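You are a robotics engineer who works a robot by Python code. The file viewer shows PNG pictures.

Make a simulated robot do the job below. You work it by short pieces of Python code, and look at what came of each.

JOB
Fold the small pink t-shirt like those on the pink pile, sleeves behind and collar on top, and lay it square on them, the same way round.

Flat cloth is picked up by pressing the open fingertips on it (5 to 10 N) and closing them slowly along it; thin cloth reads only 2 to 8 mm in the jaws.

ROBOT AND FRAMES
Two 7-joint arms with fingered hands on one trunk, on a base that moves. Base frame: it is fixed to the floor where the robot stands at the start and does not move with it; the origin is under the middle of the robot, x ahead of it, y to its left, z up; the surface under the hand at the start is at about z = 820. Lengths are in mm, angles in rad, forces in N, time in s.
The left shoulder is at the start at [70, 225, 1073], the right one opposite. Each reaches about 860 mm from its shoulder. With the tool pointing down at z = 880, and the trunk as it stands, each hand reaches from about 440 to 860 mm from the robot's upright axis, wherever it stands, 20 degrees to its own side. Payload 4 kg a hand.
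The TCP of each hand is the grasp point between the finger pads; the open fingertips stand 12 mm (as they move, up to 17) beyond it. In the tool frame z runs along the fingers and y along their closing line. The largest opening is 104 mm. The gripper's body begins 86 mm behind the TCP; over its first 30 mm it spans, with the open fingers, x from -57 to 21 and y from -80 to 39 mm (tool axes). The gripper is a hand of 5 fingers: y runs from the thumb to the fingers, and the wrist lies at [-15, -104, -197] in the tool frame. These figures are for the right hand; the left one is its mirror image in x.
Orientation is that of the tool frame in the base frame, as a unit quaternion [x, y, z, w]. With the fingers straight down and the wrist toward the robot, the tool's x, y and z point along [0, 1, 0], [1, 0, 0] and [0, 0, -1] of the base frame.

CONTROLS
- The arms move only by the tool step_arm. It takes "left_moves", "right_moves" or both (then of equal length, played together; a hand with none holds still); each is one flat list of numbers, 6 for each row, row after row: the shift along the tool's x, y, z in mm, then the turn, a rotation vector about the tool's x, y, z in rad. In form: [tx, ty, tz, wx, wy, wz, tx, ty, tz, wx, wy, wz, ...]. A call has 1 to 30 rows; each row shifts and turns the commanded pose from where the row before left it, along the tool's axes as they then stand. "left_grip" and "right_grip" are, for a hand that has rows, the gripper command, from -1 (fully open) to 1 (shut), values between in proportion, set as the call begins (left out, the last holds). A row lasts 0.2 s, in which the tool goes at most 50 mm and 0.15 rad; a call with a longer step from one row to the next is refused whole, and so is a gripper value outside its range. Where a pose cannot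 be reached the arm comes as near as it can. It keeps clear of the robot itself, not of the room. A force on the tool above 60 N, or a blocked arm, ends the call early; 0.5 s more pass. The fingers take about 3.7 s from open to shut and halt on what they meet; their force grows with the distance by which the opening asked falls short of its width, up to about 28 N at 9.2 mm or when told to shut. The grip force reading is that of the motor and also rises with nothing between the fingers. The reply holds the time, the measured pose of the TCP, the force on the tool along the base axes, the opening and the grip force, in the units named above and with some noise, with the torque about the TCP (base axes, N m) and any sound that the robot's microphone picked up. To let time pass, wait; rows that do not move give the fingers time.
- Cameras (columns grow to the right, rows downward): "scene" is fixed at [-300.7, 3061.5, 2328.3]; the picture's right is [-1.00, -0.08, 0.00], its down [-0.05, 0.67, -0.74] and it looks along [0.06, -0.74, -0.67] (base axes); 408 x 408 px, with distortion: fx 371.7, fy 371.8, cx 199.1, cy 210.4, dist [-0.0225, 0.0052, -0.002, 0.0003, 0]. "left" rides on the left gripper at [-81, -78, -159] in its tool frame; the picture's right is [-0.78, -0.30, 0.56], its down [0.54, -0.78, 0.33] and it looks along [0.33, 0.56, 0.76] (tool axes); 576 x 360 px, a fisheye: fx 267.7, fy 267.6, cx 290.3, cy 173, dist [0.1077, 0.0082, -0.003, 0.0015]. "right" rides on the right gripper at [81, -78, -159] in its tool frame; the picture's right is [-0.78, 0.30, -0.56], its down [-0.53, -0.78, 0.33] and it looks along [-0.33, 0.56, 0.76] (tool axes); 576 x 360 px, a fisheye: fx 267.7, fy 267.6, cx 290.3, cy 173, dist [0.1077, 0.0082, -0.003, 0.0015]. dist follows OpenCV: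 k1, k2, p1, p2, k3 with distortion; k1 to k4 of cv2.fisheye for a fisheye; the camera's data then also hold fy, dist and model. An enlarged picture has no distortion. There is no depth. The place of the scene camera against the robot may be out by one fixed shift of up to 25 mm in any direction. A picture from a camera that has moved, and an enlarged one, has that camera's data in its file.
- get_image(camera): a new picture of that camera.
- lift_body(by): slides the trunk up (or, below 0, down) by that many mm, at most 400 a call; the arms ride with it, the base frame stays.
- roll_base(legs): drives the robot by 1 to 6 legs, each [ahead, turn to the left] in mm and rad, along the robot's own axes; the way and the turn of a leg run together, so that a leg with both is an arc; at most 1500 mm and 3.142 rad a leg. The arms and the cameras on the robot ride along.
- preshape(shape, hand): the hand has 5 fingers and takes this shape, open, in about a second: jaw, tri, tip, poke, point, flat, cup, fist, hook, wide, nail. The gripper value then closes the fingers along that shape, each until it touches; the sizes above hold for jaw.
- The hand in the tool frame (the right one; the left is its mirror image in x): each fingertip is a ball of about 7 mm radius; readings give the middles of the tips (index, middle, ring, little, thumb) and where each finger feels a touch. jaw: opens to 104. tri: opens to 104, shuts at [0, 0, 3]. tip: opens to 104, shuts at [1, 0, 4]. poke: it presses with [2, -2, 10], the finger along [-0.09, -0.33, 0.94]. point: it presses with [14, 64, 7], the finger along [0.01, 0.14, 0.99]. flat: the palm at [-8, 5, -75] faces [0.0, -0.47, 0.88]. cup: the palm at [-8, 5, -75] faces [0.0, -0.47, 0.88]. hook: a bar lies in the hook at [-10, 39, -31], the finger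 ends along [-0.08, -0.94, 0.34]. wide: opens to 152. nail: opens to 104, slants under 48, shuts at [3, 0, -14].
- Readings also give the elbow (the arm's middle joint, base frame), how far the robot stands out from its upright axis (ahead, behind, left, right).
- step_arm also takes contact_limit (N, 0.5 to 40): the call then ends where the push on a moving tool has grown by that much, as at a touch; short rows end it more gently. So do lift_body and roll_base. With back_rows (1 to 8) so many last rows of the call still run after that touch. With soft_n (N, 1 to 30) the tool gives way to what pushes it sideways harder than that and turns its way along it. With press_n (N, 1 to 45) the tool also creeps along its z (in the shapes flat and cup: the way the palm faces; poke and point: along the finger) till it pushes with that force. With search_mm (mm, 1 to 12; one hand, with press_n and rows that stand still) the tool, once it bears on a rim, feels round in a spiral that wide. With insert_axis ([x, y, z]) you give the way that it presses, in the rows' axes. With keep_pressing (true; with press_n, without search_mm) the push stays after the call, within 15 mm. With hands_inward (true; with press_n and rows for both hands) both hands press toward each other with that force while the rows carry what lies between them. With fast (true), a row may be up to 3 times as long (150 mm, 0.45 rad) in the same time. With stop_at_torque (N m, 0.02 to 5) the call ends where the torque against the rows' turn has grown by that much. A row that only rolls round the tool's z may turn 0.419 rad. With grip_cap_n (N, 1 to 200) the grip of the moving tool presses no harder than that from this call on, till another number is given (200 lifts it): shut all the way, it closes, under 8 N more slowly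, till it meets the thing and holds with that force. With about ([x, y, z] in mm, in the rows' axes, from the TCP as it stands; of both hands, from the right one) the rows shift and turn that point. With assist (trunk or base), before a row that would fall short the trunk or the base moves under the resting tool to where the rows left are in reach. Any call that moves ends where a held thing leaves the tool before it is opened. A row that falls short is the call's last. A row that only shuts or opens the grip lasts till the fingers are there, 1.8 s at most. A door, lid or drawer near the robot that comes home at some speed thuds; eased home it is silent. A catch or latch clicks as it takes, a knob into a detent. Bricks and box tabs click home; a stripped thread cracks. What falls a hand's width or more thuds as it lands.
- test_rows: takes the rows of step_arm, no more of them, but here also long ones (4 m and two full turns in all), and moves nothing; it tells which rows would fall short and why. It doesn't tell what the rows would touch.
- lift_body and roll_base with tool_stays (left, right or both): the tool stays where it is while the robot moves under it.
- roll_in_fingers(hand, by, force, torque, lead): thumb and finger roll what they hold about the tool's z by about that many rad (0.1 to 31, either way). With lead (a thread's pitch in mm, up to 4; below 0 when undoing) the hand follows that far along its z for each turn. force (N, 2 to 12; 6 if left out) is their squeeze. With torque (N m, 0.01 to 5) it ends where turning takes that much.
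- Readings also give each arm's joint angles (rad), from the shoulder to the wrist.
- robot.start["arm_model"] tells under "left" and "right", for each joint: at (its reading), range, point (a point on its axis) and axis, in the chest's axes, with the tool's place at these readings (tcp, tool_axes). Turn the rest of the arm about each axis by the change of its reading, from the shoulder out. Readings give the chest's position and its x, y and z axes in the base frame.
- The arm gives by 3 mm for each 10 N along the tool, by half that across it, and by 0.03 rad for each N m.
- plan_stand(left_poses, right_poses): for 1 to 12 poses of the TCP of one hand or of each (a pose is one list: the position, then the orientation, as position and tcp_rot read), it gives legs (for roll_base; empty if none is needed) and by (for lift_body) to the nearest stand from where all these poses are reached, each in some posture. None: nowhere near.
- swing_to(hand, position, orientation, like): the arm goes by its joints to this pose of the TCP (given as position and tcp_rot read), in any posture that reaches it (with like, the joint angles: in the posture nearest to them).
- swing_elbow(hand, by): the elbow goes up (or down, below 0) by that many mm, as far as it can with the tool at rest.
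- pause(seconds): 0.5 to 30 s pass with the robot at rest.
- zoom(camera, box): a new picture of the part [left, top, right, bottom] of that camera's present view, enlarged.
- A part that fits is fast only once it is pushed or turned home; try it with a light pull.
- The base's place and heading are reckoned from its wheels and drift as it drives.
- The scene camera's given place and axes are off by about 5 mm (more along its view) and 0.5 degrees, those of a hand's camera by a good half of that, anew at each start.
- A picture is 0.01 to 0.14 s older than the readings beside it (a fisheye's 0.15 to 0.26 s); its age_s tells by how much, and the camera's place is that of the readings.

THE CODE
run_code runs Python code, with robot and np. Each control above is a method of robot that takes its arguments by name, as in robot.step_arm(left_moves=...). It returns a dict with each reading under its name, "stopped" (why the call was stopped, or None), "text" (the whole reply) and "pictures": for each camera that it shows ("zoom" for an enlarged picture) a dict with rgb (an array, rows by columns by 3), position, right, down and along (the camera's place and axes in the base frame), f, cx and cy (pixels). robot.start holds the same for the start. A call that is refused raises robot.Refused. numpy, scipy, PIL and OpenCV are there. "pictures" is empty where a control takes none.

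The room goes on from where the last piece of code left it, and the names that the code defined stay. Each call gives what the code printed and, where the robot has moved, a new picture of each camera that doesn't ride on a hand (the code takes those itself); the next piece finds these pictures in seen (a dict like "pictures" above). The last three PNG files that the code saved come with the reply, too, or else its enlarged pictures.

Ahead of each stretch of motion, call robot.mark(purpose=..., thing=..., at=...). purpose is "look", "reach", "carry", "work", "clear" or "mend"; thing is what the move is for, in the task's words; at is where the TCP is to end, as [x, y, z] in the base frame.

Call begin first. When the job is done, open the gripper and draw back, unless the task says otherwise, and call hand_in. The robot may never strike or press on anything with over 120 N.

Request:
begin()

```text
The code runs in /workdir/runs/start0.
time: 0.0
left_position: [528.9, 3.9, 1142.5]
left_tcp_rot: [0.706, 0.708, 0.0, 0.0]
left_wrist_force: [0.0, 0.0, 0.0]
left_wrist_torque: [0.0, 0.0, 0.0]
left_gripper_width: 103.6
left_finger_force: 0.1
left_shape: jaw
left_fingertips: [[-6.2, 58.2, 2.6], [11.2, 58.7, 3.3], [28.1, 60.4, 0.3], [43.4, 56.8, -18.8], [-0.1, -58.0, 1.9]]
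left_joint angles: [2.098, 0.293, -1.408, 1.532, 1.45, -1.693, 1.223]
left_elbow: [346.0, 302.0, 1237.0]
right_position: [468.7, -421.9, 1060.3]
right_tcp_rot: [0.706, 0.708, 0.0, 0.0]
right_wrist_force: [0.0, 0.0, 0.0]
right_wrist_torque: [0.0, 0.0, 0.0]
right_gripper_width: 103.6
right_finger_force: 0.0
right_shape: jaw
right_fingertips: [[6.2, 58.2, 2.7], [-11.2, 59.4, 3.4], [-28.3, 59.2, 0.0], [-42.4, 57.4, -19.0], [-0.3, -59.2, 1.2]]
right_joint angles: [0.066, 1.866, 0.305, 1.894, 1.721, -1.218, 0.422]
right_elbow: [82.0, -539.0, 1176.0]
trunk travel left (down, up): [-568.0, 372.0]
robot x, y, heading: [2.3, -1.5, 0.003]
stands out: [600.0, 270.0, 370.0, 610.0]
chest position: [0.2, -0.2, 1072.8]
chest axes: [[1.0, 0.0, -0.0001], [0.0, 1.0, 0.0002], [0.0001, -0.0002, 1.0]]
at 0 s; pictures: scene
```

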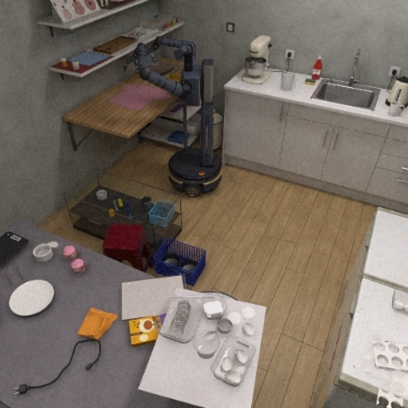

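```python
import numpy as np
from PIL import Image
print(robot.start.keys())
z=robot.zoom(camera="scene", box=[60,30,220,160])
Image.fromarray(z['pictures']['zoom']['rgb']).save('z0.png')
l=robot.get_image(camera="left"); r=robot.get_image(camera="right")
print(l['pictures'].keys(), l['text'])
Image.fromarray(l['pictures']['left']['rgb']).save('l0.png')
Image.fromarray(r['pictures']['right']['rgb']).save('r0.png')
for k,v in l['pictures']['left'].items():
    if k!='rgb': print(k,v)
for k,v in z['pictures']['zoom'].items():
    if k!='rgb': print(k,v)
print(z['pictures']['zoom']['rgb'].shape)
```

```text
dict_keys(['stopped', 'text', 'time', 'left_position', 'left_tcp_rot', 'left_wrist_force', 'left_wrist_torque', 'left_gripper_width', 'left_finger_force', 'left_shape', 'left_fingertips', 'left_joint angles', 'left_elbow', 'right_position', 'right_tcp_rot', 'right_wrist_force', 'right_wrist_torque', 'right_gripper_width', 'right_finger_force', 'right_shape', 'right_fingertips', 'right_joint angles', 'right_elbow', 'trunk travel left (down, up)', 'robot x, y, heading', 'stands out', 'chest position', 'chest axes', 'pictures', 'arm_model'])
dict_keys(['left']) taken
position [ 450.7  -76.4 1302.1]
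right [-0.2948 -0.7769 -0.5564]
down [-0.7782  0.5332 -0.3321]
along [ 0.5546  0.335  -0.7616]
f 267.7
cx 290.3
cy 173.0
fy 267.6
dist [ 0.1077  0.0082 -0.003   0.0015]
model fisheye
age_s 0.204
position [-300.7 3061.5 2328.3]
right [-0.9969 -0.0786  0.    ]
down [-0.0529  0.6708 -0.7397]
along [ 0.0581 -0.7374 -0.6729]
f 942.2
cx 354.8
cy 497.5
age_s 0.091
(408, 408, 3)
at 0 s; pictures: z0.png, l0.png, r0.png
```

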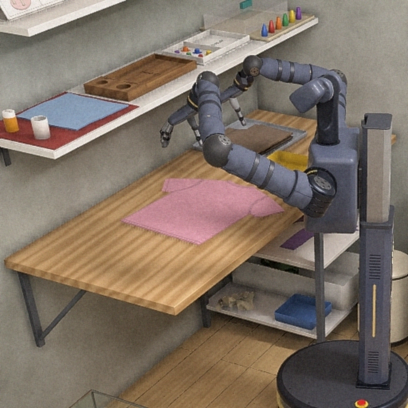

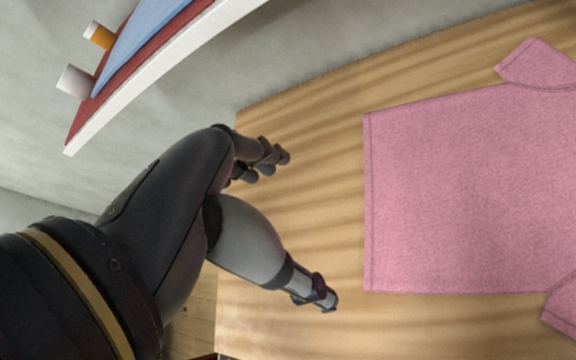

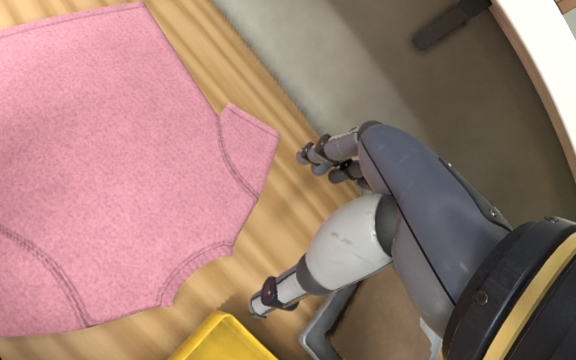

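```python
import cv2
S0=robot.start['pictures']['scene']; L0=l['pictures']['left']; R0=r['pictures']['right']
def sv(p,name,scale=2):
    im=Image.fromarray(p['rgb'] if isinstance(p,dict) else p)
    if scale!=1: im=im.resize((im.width*scale,im.height*scale),Image.LANCZOS)
    im.save(name)
z1=robot.zoom(camera="scene", box=[100,55,200,155])['pictures']['zoom']; sv(z1,'z1.png')
z2=robot.zoom(camera="scene", box=[0,0,200,200])['pictures']['zoom']; sv(z2,'z2.png')
z3=robot.zoom(camera="scene", box=[0,0,408,408])['pictures']['zoom']; sv(z3,'z3.png',3)
```

```text
at 0 s; pictures: z1.png, z2.png, z3.png
```

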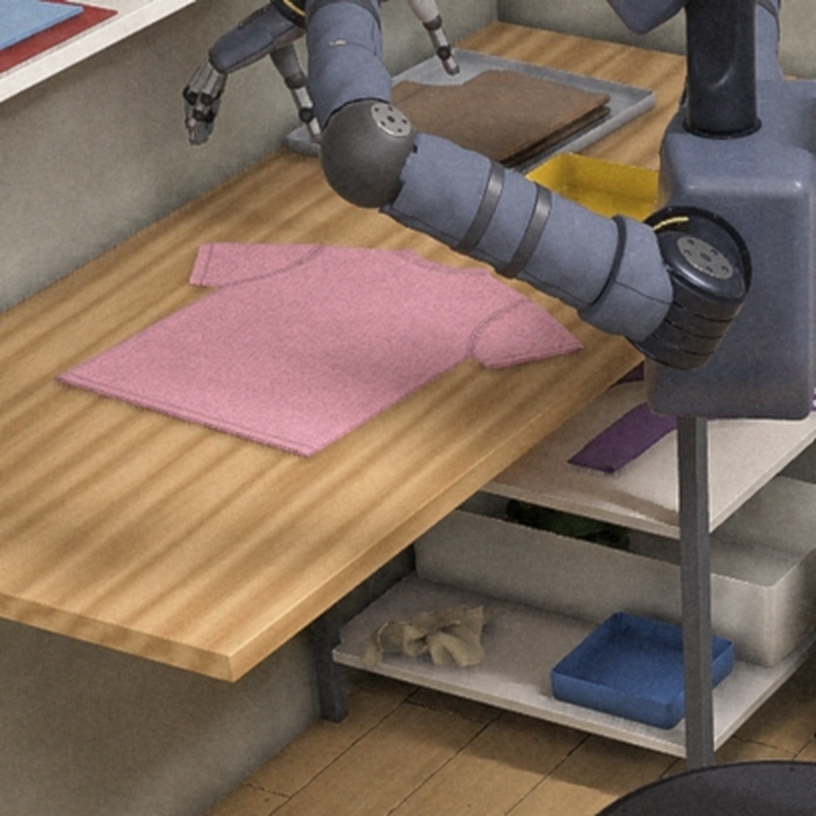

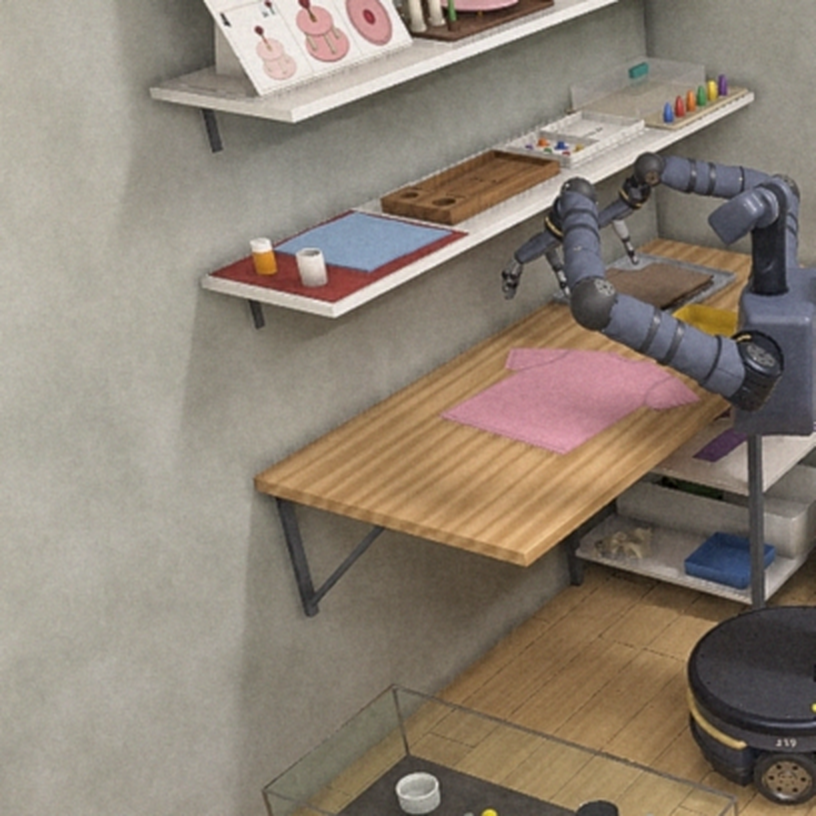

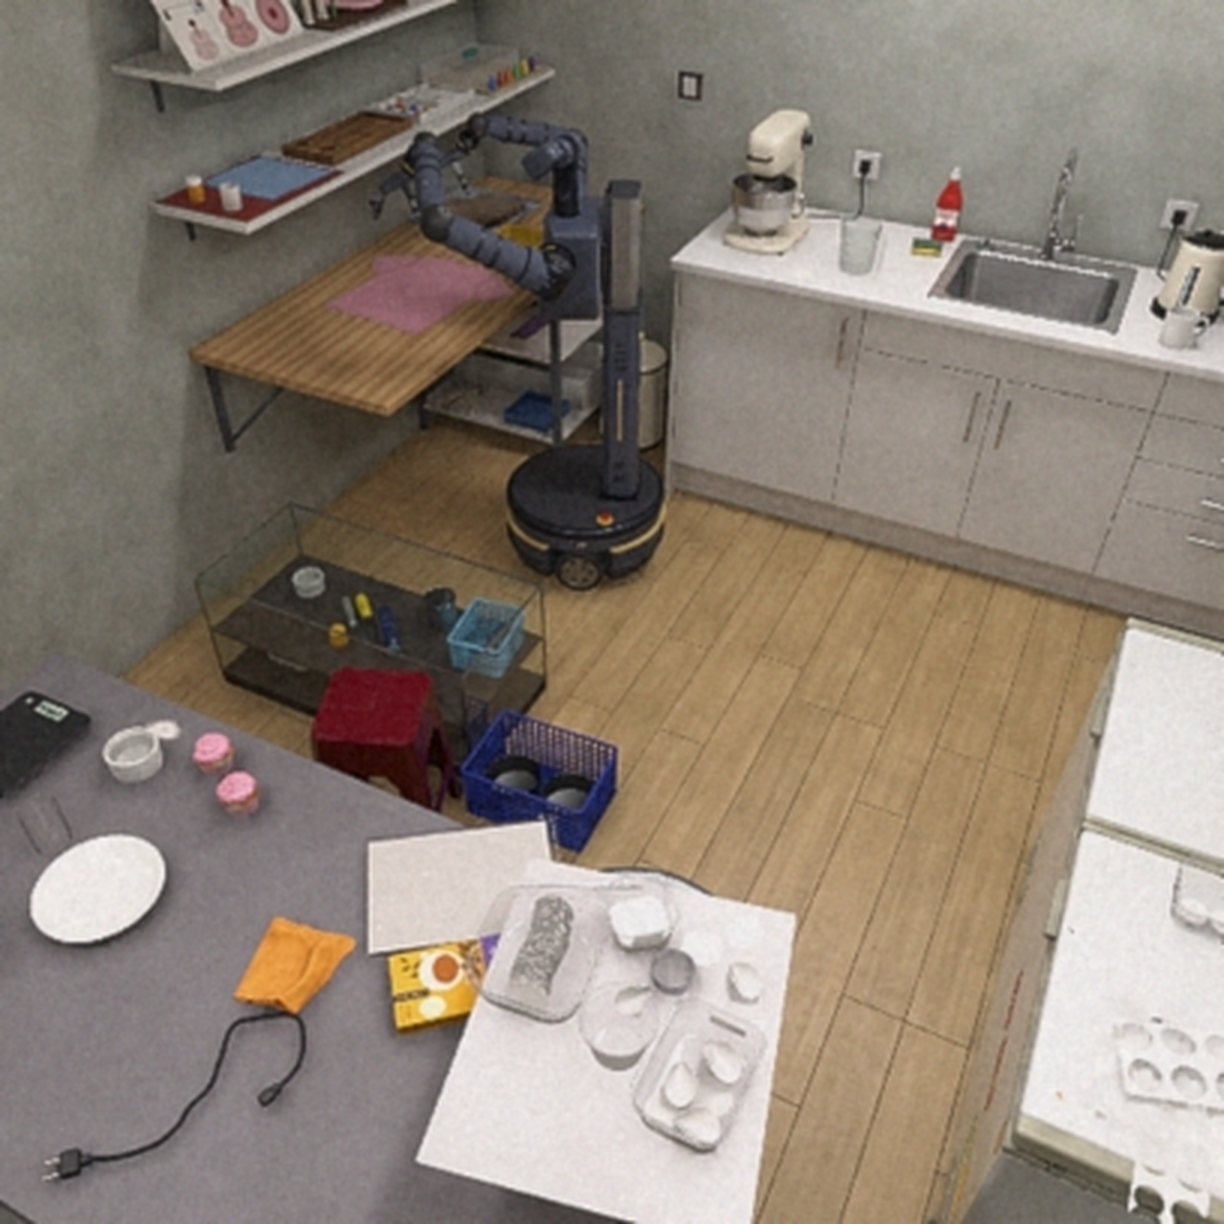

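```python
z1=robot.zoom(camera="scene", box=[135,45,205,115])['pictures']['zoom']; sv(z1,'z1.png')
sv(R0,'r0.png',2); sv(L0,'l0.png',2)
```

```text
at 0 s; pictures: z1.png, r0.png, l0.png
```

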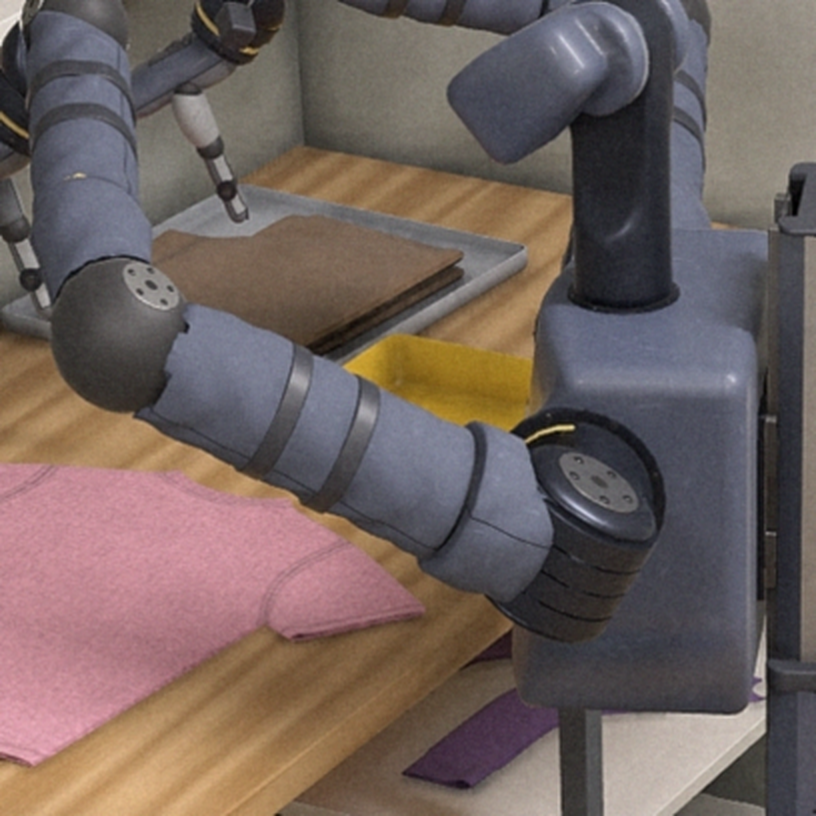

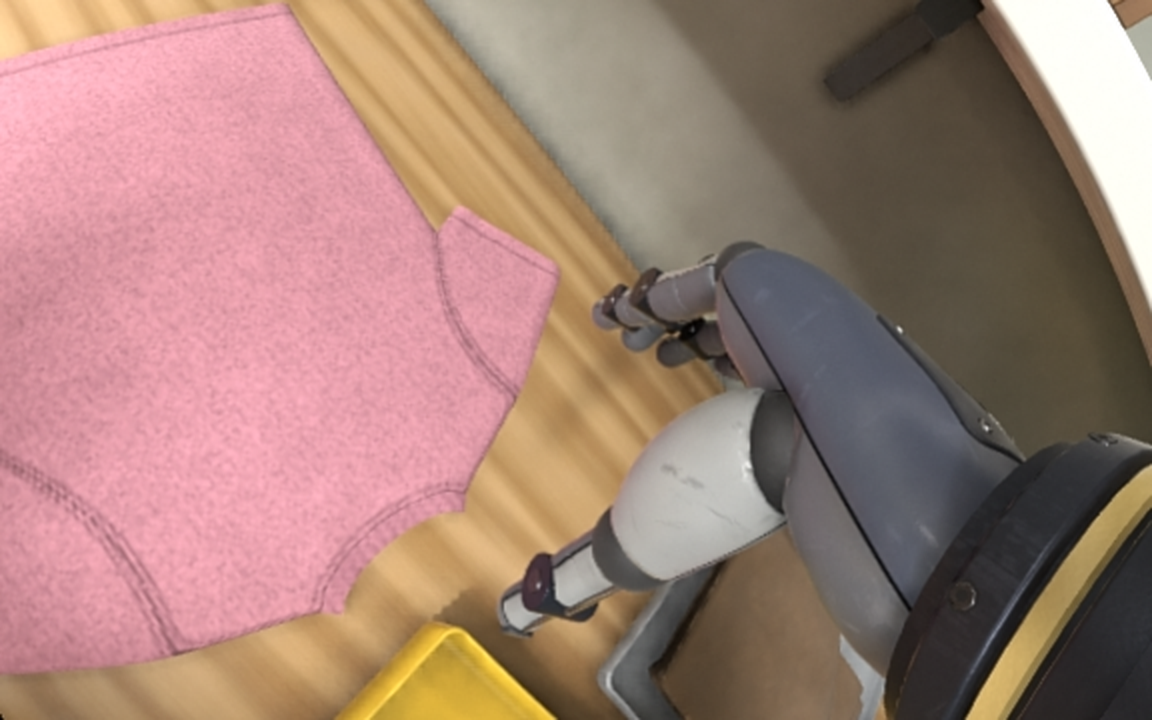

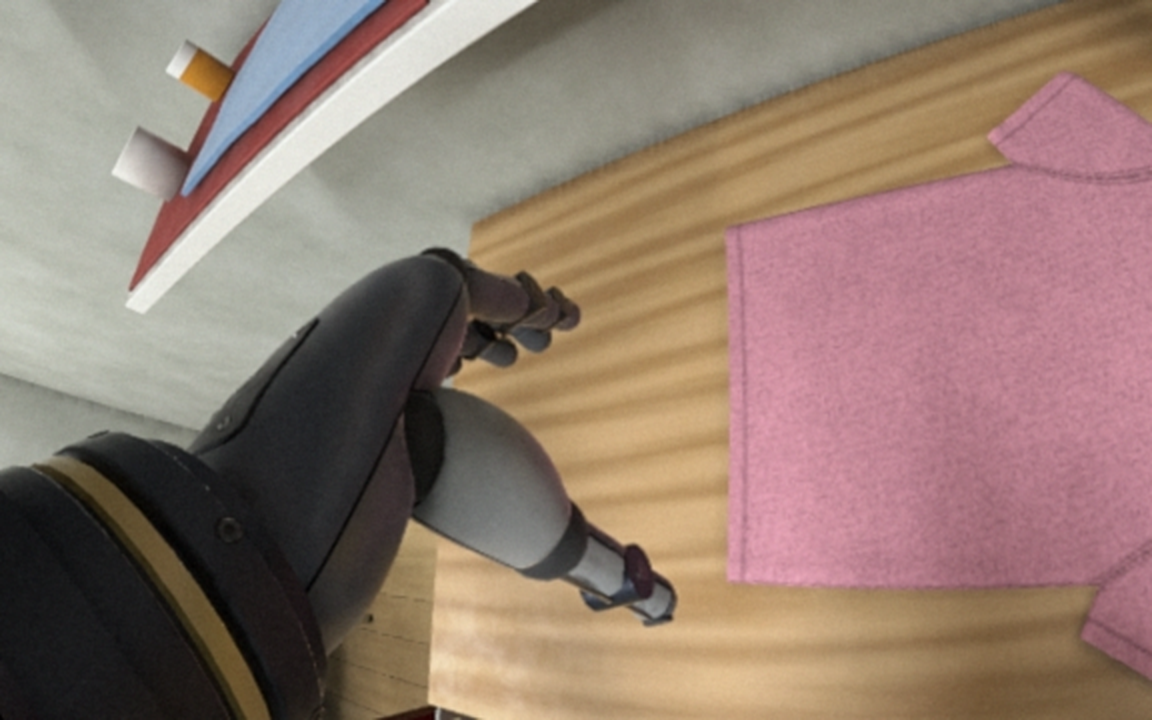

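```python
def proj(p,P):
    P=np.asarray(P,float); d=P-np.asarray(p['position'])
    x=d@np.asarray(p['right']); y=d@np.asarray(p['down']); zz=d@np.asarray(p['along'])
    fx=p['f']; fy=p.get('fy',fx)
    if p.get('model')=='fisheye':
        r=np.hypot(x,y); th=np.arctan2(r,zz); k=p['dist']
        td=th*(1+k[0]*th**2+k[1]*th**4+k[2]*th**6+k[3]*th**8)
        s=td/np.maximum(r,1e-9)
        u=fx*x*s+p['cx']; v=fy*y*s+p['cy']
        bad=th>1.5
    else:
        a=x/zz;b=y/zz
        if 'dist' in p and p['dist'] is not None:
            k1,k2,p1,p2,k3=p['dist']; r2=a*a+b*b; c=1+k1*r2+k2*r2*r2+k3*r2**3
            a,b=a*c+2*p1*a*b+p2*(r2+2*a*a), b*c+p1*(r2+2*b*b)+2*p2*a*b
        u=fx*a+p['cx']; v=fy*b+p['cy']; bad=zz<=0
    u=np.where(bad,-1e4,u); v=np.where(bad,-1e4,v)
    return np.stack([u,v],-1)
def ray(p,u,v):
    fx=p['f']; fy=p.get('fy',fx); a=(u-p['cx'])/fx; b=(v-p['cy'])/fy
    if p.get('model')=='fisheye':
        td=np.hypot(a,b); k=p['dist']; th=td
        for _ in range(30):
            f=th*(1+k[0]*th**2+k[1]*th**4+k[2]*th**6+k[3]*th**8)-td
            df=1+3*k[0]*th**2+5*k[1]*th**4+7*k[2]*th**6+9*k[3]*th**8
            th-=f/df
        d=np.array([np.sin(th)*a/td,np.sin(th)*b/td,np.cos(th)])
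    else:
        if 'dist' in p and p['dist'] is not None:
            q=cv2.undistortPoints(np.array([[[u,v]]],float),np.array([[fx,0,p['cx']],[0,fy,p['cy']],[0,0,1]]),np.array(p['dist'],float))[0,0]; a,b=q
        d=np.array([a,b,1.]); d/=np.linalg.norm(d)
    return d[0]*np.asarray(p['right'])+d[1]*np.asarray(p['down'])+d[2]*np.asarray(p['along'])
def hit(p,u,v,z=820):
    d=ray(p,u,v); o=np.asarray(p['position']); return o+d*(z-o[2])/d[2]
def tri(obs):
    A=np.zeros((3,3)); b=np.zeros(3)
    for p,u,v in obs:
        d=ray(p,u,v); M=np.eye(3)-np.outer(d,d); A+=M; b+=M@np.asarray(p['position'])
    X=np.linalg.solve(A,b)
    return X,[np.linalg.norm(np.cross(X-np.asarray(p['position']),ray(p,u,v))) for p,u,v in obs]
def ortho(p,xr=(100,1000),yr=(-1100,600),z=820,s=0.7,grid=100):
    # picture up = +x, picture left = +y
    H=int((xr[1]-xr[0])*s); W=int((yr[1]-yr[0])*s)
    X=xr[1]-np.arange(H)/s; Y=yr[1]-np.arange(W)/s
    P=np.stack(np.broadcast_arrays(X[:,None],Y[None,:],np.full((1,1),z)),-1).astype(float)
    uv=proj(p,P).astype(np.float32)
    im=cv2.remap(np.ascontiguousarray(p['rgb']),uv[...,0],uv[...,1],cv2.INTER_CUBIC)
    if grid:
        ov=im.copy()
        for x in range(int(np.ceil(xr[0]/grid))*grid,xr[1]+1,grid):
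            i=int(round((xr[1]-x)*s)); cv2.line(ov,(0,i),(W,i),(0,255,255),1); cv2.putText(im,str(x),(2,i-2),0,0.4,(255,255,0),1);cv2.putText(ov,str(x),(2,i-2),0,0.4,(255,255,0),1)
        for y in range(int(np.ceil(yr[0]/grid))*grid,yr[1]+1,grid):
            j=int(round((yr[1]-y)*s)); cv2.line(ov,(j,0),(j,H),(0,255,255),1); cv2.putText(im,str(y),(j+2,12),0,0.4,(255,255,0),1);cv2.putText(ov,str(y),(j+2,12),0,0.4,(255,255,0),1)
        im=cv2.addWeighted(im,0.7,ov,0.3,0)
    return im
zz=robot.zoom(camera="scene", box=[60,40,200,150])['pictures']['zoom']
sv(ortho(zz,xr=(-100,1100),yr=(-1200,700),s=0.6),'o_s.png',1); sv(ortho(L0,xr=(-100,1100),yr=(-1200,700),s=0.6),'o_l.png',1); sv(ortho(R0,xr=(-100,1100),yr=(-1200,700),s=0.6),'o_r.png',1)
```

```text
at 0 s; pictures: o_s.png, o_l.png, o_r.png
```

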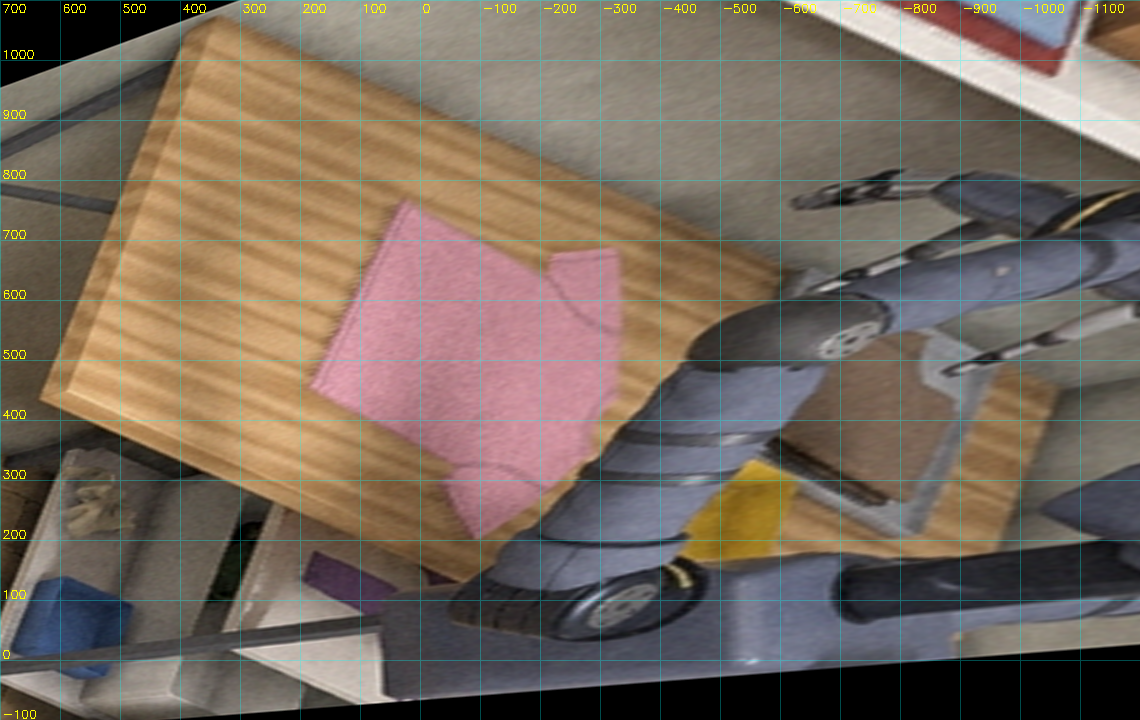

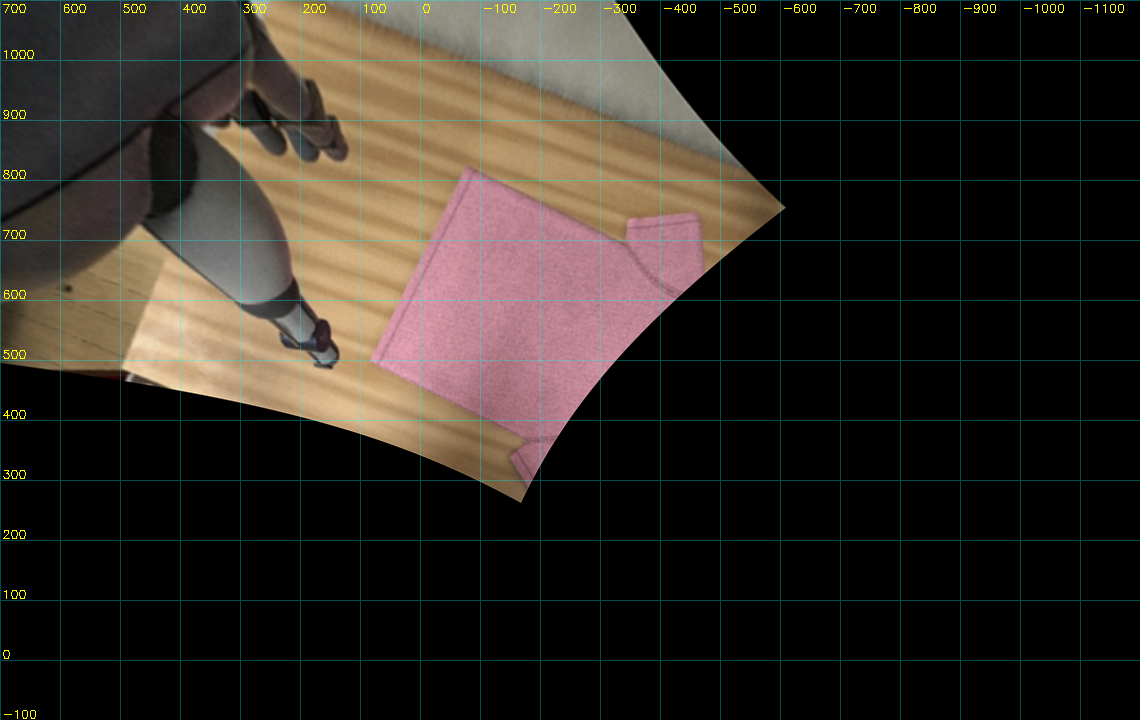

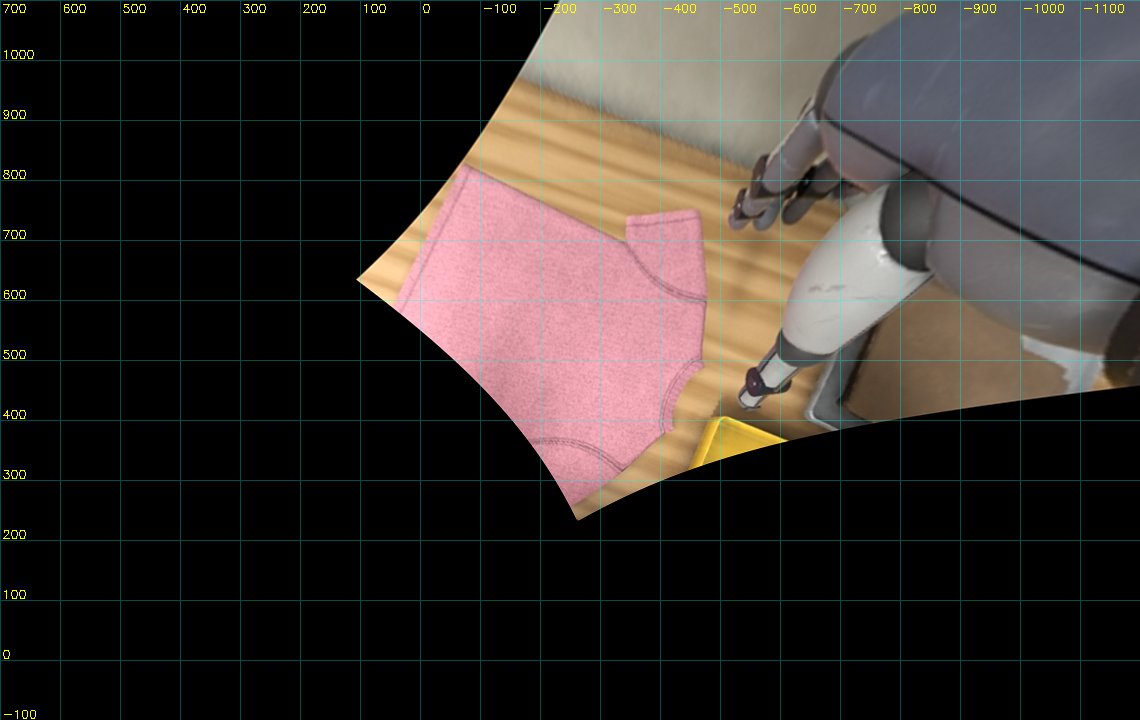

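```python
z1=robot.zoom(camera="scene", box=[170,50,238,118])['pictures']['zoom']; sv(z1,'z1.png')
z2=robot.zoom(camera="scene", box=[135,90,225,180])['pictures']['zoom']; sv(z2,'z2.png')
z3=robot.zoom(camera="scene", box=[40,0,190,90])['pictures']['zoom']; sv(z3,'z3.png',3)
import json
print(json.dumps(robot.start['arm_model'],default=lambda o:np.asarray(o).tolist()))
```

```text
{"left": {"at": [2.09701, 0.29339, -1.40918, 1.5317, 1.45089, -1.69332, 1.2226], "range": [[-1.15192, 2.96706], [-0.40143, 2.56563], [-2.56563, 2.56563], [0.03491, 2.51327], [-2.86234, 2.86234], [-2.00713, 2.00713], [-3.00197, 3.00197]], "point": [[69.9, 155.2, 0.1], [69.9, 225.2, 0.0], [151.8, 253.8, 47.6], [346.3, 301.7, 164.4], [382.4, 215.7, 203.7], [424.2, 19.1, 267.2], [457.2, 19.2, 223.3]], "axis": [[0.0, -1.0, 0.0002], [-0.5024, 0.0001, 0.8646], [-0.8277, -0.2893, -0.4809], [0.5361, -0.1542, -0.8299], [-0.1982, 0.9327, -0.3014], [-0.7505, -0.3422, -0.5653], [-0.6015, -0.0007, 0.7989]], "slides": [false, false, false, false, false, false, false], "tcp": [528.5, 4.2, 69.9], "tool_axes": [[-0.0013, 1.0, -0.0001], [1.0, 0.0013, -0.0005], [-0.0005, -0.0001, -1.0]]}, "right": {"at": [0.06632, 1.86558, 0.30526, 1.89386, 1.72177, -1.21824, 0.42307], "range": [[-1.15192, 2.96706], [-0.40143, 2.56563], [-2.56563, 2.56563], [0.03491, 2.51327], [-2.86234, 2.86234], [-2.00713, 2.00713], [-3.00197, 3.00197]], "point": [[69.9, -154.8, 0.1], [69.9, -224.8, 0.1], [68.0, -319.6, 28.8], [82.2, -538.8, 102.8], [176.0, -518.1, 134.4], [363.8, -436.6, 184.9], [396.9, -436.6, 141.1]], "axis": [[0.0, -1.0, 0.0002], [-0.9978, 0.0, -0.0663], [-0.0193, -0.9568, 0.2901], [-0.3603, 0.2773, 0.8907], [0.8905, 0.3865, 0.2399], [0.3287, -0.9113, 0.2479], [0.6026, 0.0003, -0.798]], "slides": [false, false, false, false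, false, false, false], "tcp": [468.4, -421.6, -12.2], "tool_axes": [[-0.0012, 1.0, -0.0006], [1.0, 0.0012, 0.001], [0.001, -0.0006, -1.0]]}}
at 0 s; pictures: z1.png, z2.png, z3.png
```

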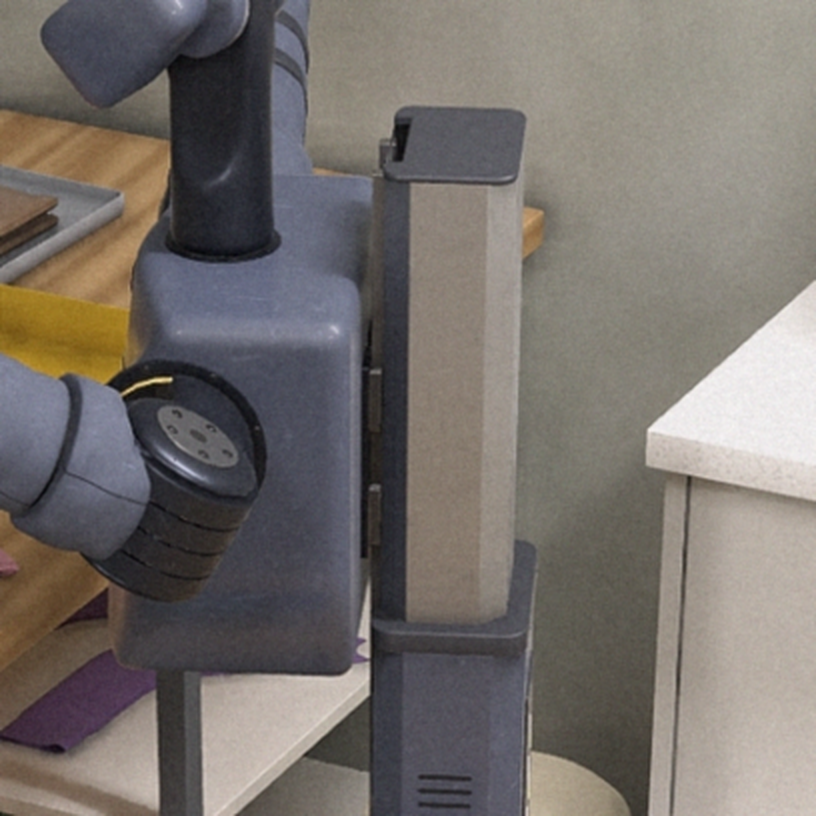

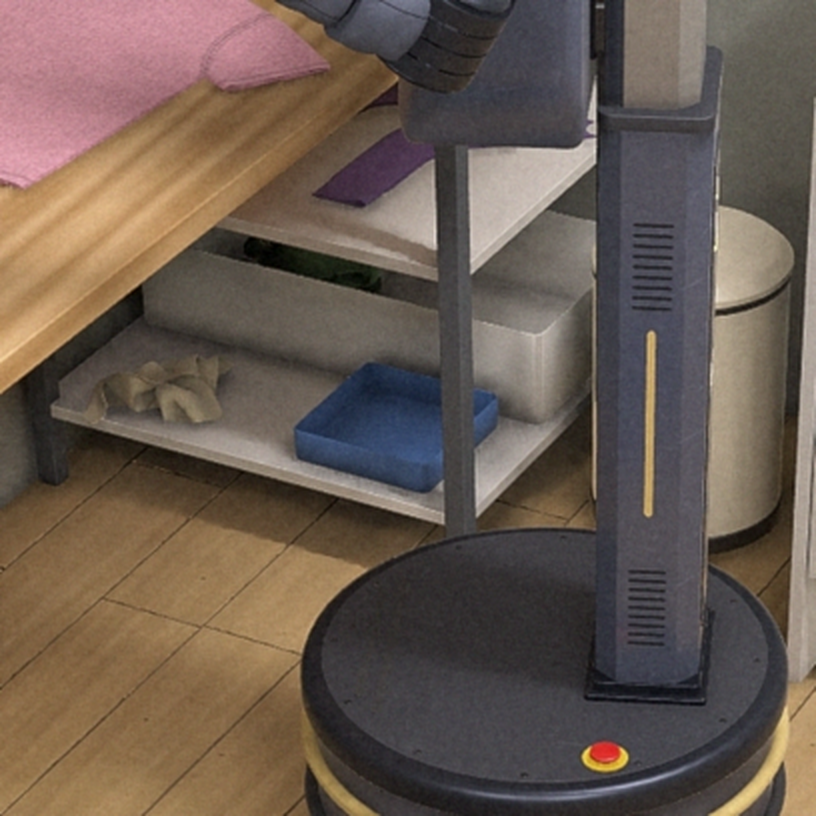

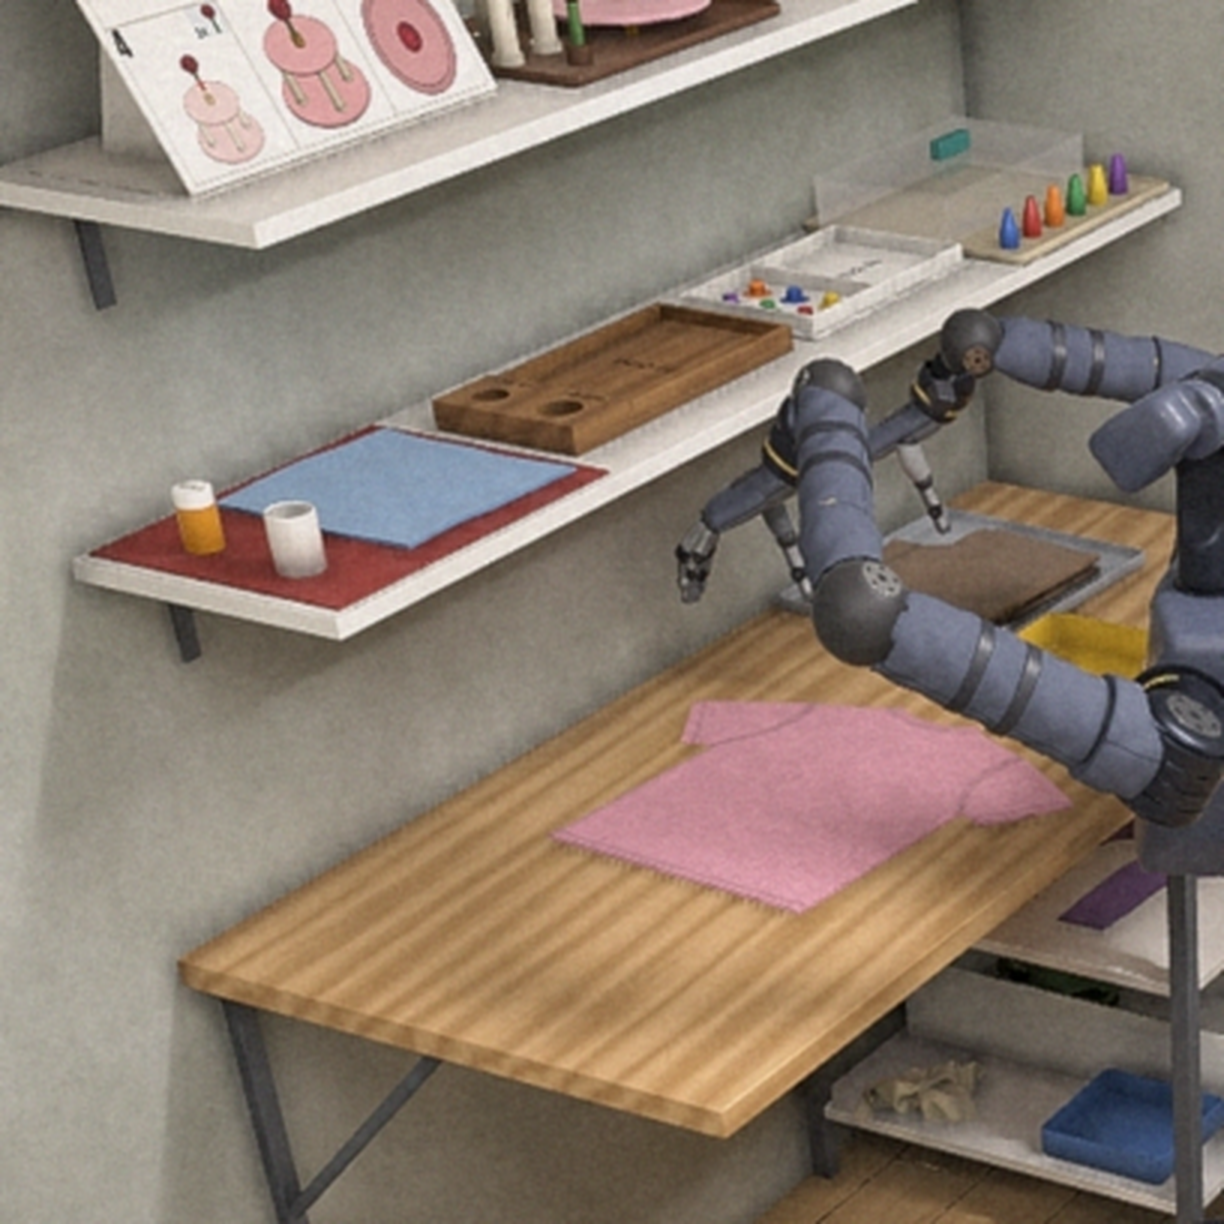

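```python
Z3=z3
pts={'hem_far':((726,229),(288,4),(553,835)),'hem_near':((728,580),None,(800,911)),'slv_far_a':((989,137),(458,207),(683,742)),'slv_far_b':((1067,72),(560,270),(697,702)),
 'pit_far':((1014,165),(438,233),(728,745)),'slv_near_a':((1082,636),None,(977,824)),'tab_farleft':((473,224),None,(180,962)),'tab_nearleft':((428,705),None,(725,1113))}
W={}
for k,(a,b,c) in pts.items():
    hl=hit(L0,a[0]/2-.25,a[1]/2-.25)
    s=f"{k}: L {hl.round()}"
    if b: 
        s+=f" R {hit(R0,b[0]/2-.25,b[1]/2-.25).round()} tri {tri([(L0,a[0]/2-.25,a[1]/2-.25),(R0,b[0]/2-.25,b[1]/2-.25)])}"
    s+=f" S {hit(Z3,c[0]/3-.33,c[1]/3-.33).round()}"
    print(s); W[k]=hl
for k,(u,v) in {'col_far':(465,510),'col_near':(340,612),'sh_far':(518,395),'sh_near':(178,654),'neckmid':(385,545),'yel':(440,624),'gray':(600,680)}.items():
    print(k,hit(R0,u/2-.25,v/2-.25).round())
```

```text
hem_far: L [822. -77. 820.] R [829. -75. 820.] tri (array([820.25070411, -78.17299698, 825.35013044]), [np.float64(2.0143423404028087), np.float64(2.0153531691343227)]) S [763.  27. 820.]
hem_near: L [499.  83. 820.] S [456. 180. 820.]
slv_far_a: L [ 732. -347.  820.] R [ 736. -345.  820.] tri (array([ 729.66410417, -344.5010605 ,  826.15375997]), [np.float64(1.0169800720488007), np.float64(1.0169385204333787)]) S [ 674. -218.  820.]
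slv_far_b: L [ 742. -463.  820.] R [ 748. -464.  820.] tri (array([ 742.83349665, -462.46068951,  822.59464965]), [np.float64(2.0858958306569444), np.float64(2.086109760738509)]) S [ 683. -328.  820.]
pit_far: L [ 692. -342.  820.] R [ 697. -344.  820.] tri (array([ 693.13637878, -342.78247987,  821.67956758]), [np.float64(2.031949302213392), np.float64(2.031934179069127)]) S [ 621. -214.  820.]
slv_near_a: L [ 339. -150.  820.] S [301. -36. 820.]
tab_farleft: L [1126.  237.  820.] S [1071.  340.  820.]
tab_nearleft: L [484. 498. 820.] S [445. 589. 820.]
col_far [ 490. -475.  820.]
col_near [ 384. -420.  820.]
sh_far [ 601. -477.  820.]
sh_near [ 317. -338.  820.]
neckmid [ 439. -429.  820.]
yel [ 404. -491.  820.]
gray [ 407. -644.  820.]
at 0 s; pictures: none, as the robot has not moved
```

```python
from scipy.optimize import least_squares
from scipy.spatial.transform import Rotation as Rot
def adj(p,x):
    q=dict(p); R=Rot.from_rotvec(x[3:6]).as_matrix()
    q['position']=np.asarray(p['position'])+x[:3]
    for k in('right','down','along'): q[k]=R@np.asarray(p[k])
    return q
Wp=[];Up=[]
for k,(a,b,c) in pts.items():
    P=hit(L0,a[0]/2-.25,a[1]/2-.25,823)
    Wp.append(P);Up.append((c[0]/3-.33,c[1]/3-.33))
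# robot landmarks: right thumb tip
Wp.append(np.array([468.7-59,-421.9,1060.3-8]));Up.append((942/3-.33,530/3-.33))
Wp.append(np.array([528.9-58,3.9,1142.5-8]));Up.append((803/3-.33,590/3-.33))
Wp=np.array(Wp);Up=np.array(Up)
print((proj(Z3,Wp)-Up).round(1))
f=lambda x:np.r_[(proj(adj(Z3,x),Wp[:8])-Up[:8]).ravel()/0.7,x[:3]/20,x[3:]/0.01]
SX=least_squares(f,np.zeros(6)).x; print(SX,(proj(adj(Z3,SX),Wp)-Up).round(1))
Z3c=adj(Z3,SX)
def l0(u,v): return (L0,u/2-.25,v/2-.25)
def s3(u,v): return (Z3c,u/3-.33,v/3-.33)
print('shelf top corner',tri([l0(127,292),s3(340,618)]))
print('shelf bottom corner',tri([l0(141,311),s3(340,640)]))
print('blue corner',tri([l0(186,195),s3(410,547)]))
for k,(u,v) in {'brownA':(1098,552),'brownB':(965,533),'grayA':(1143,552),'grayB':(780,597),'tab_farright':(987,482),'yel':(1058,613)}.items(): print(k,hit(*s3(u,v),850 if k!='tab_farright' else 820).round())
print('shelf right end',hit(*s3(1181,190),1250).round())
```

```text
[[ -8.6 -15.4]
 [ -6.9 -15.6]
 [ -7.3 -16.7]
 [ -7.3 -16.5]
 [-11.6 -16.7]
 [ -6.1 -16.2]
 [ -4.2 -17.4]
 [ -5.9 -18.2]
 [ -6.7 -16.4]
 [ -5.7 -13.6]]
[-1.07004958e+01 -4.67449122e+01 -1.00729861e+01 -1.18386549e-02
 -5.79600271e-03  1.13107380e-02] [[-1.4  1.1]
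 [ 0.1  1.1]
 [ 0.6 -0.4]
 [ 0.8 -0.3]
 [-3.7 -0.4]
 [ 1.7  0.3]
 [ 1.9 -0.7]
 [-0.2 -0.7]
 [ 1.7 -0.1]
 [ 1.7  3. ]]
shelf top corner (array([ 826.83865881,  344.99244218, 1239.15144554]), [np.float64(1.6550692264900217), np.float64(1.6268980150915453)])
shelf bottom corner (array([ 824.97857285,  358.68480382, 1221.95135458]), [np.float64(0.5520892122538916), np.float64(0.46181778182392186)])
blue corner (array([ 803.86305117,  197.26544618, 1246.84473625]), [np.float64(2.288270948920699), np.float64(2.2663276297143615)])
brownA [ 313. -907.  850.]
brownB [ 499. -961.  850.]
grayA [ 254. -912.  850.]
grayB [ 696. -723.  850.]
tab_farright [  518. -1236.   820.]
yel [ 335. -699.  850.]
shelf right end [  209. -1056.  1250.]
at 0 s; pictures: none, as the robot has not moved
```

```python
zz=robot.zoom(camera="scene", box=[130,20,330,220])['pictures']['zoom']; zzc=adj(zz,SX); sv(zz,'z1.png',3)
sv(ortho(zzc,xr=(-1300,1100),yr=(-1500,900),z=0,s=0.45,grid=200),'o_f.png',1)
sv(ortho(zzc,xr=(-1300,1100),yr=(-1500,900),z=900,s=0.45,grid=200),'o_c.png',1)
```

```text
at 0 s; pictures: z1.png, o_f.png, o_c.png
```

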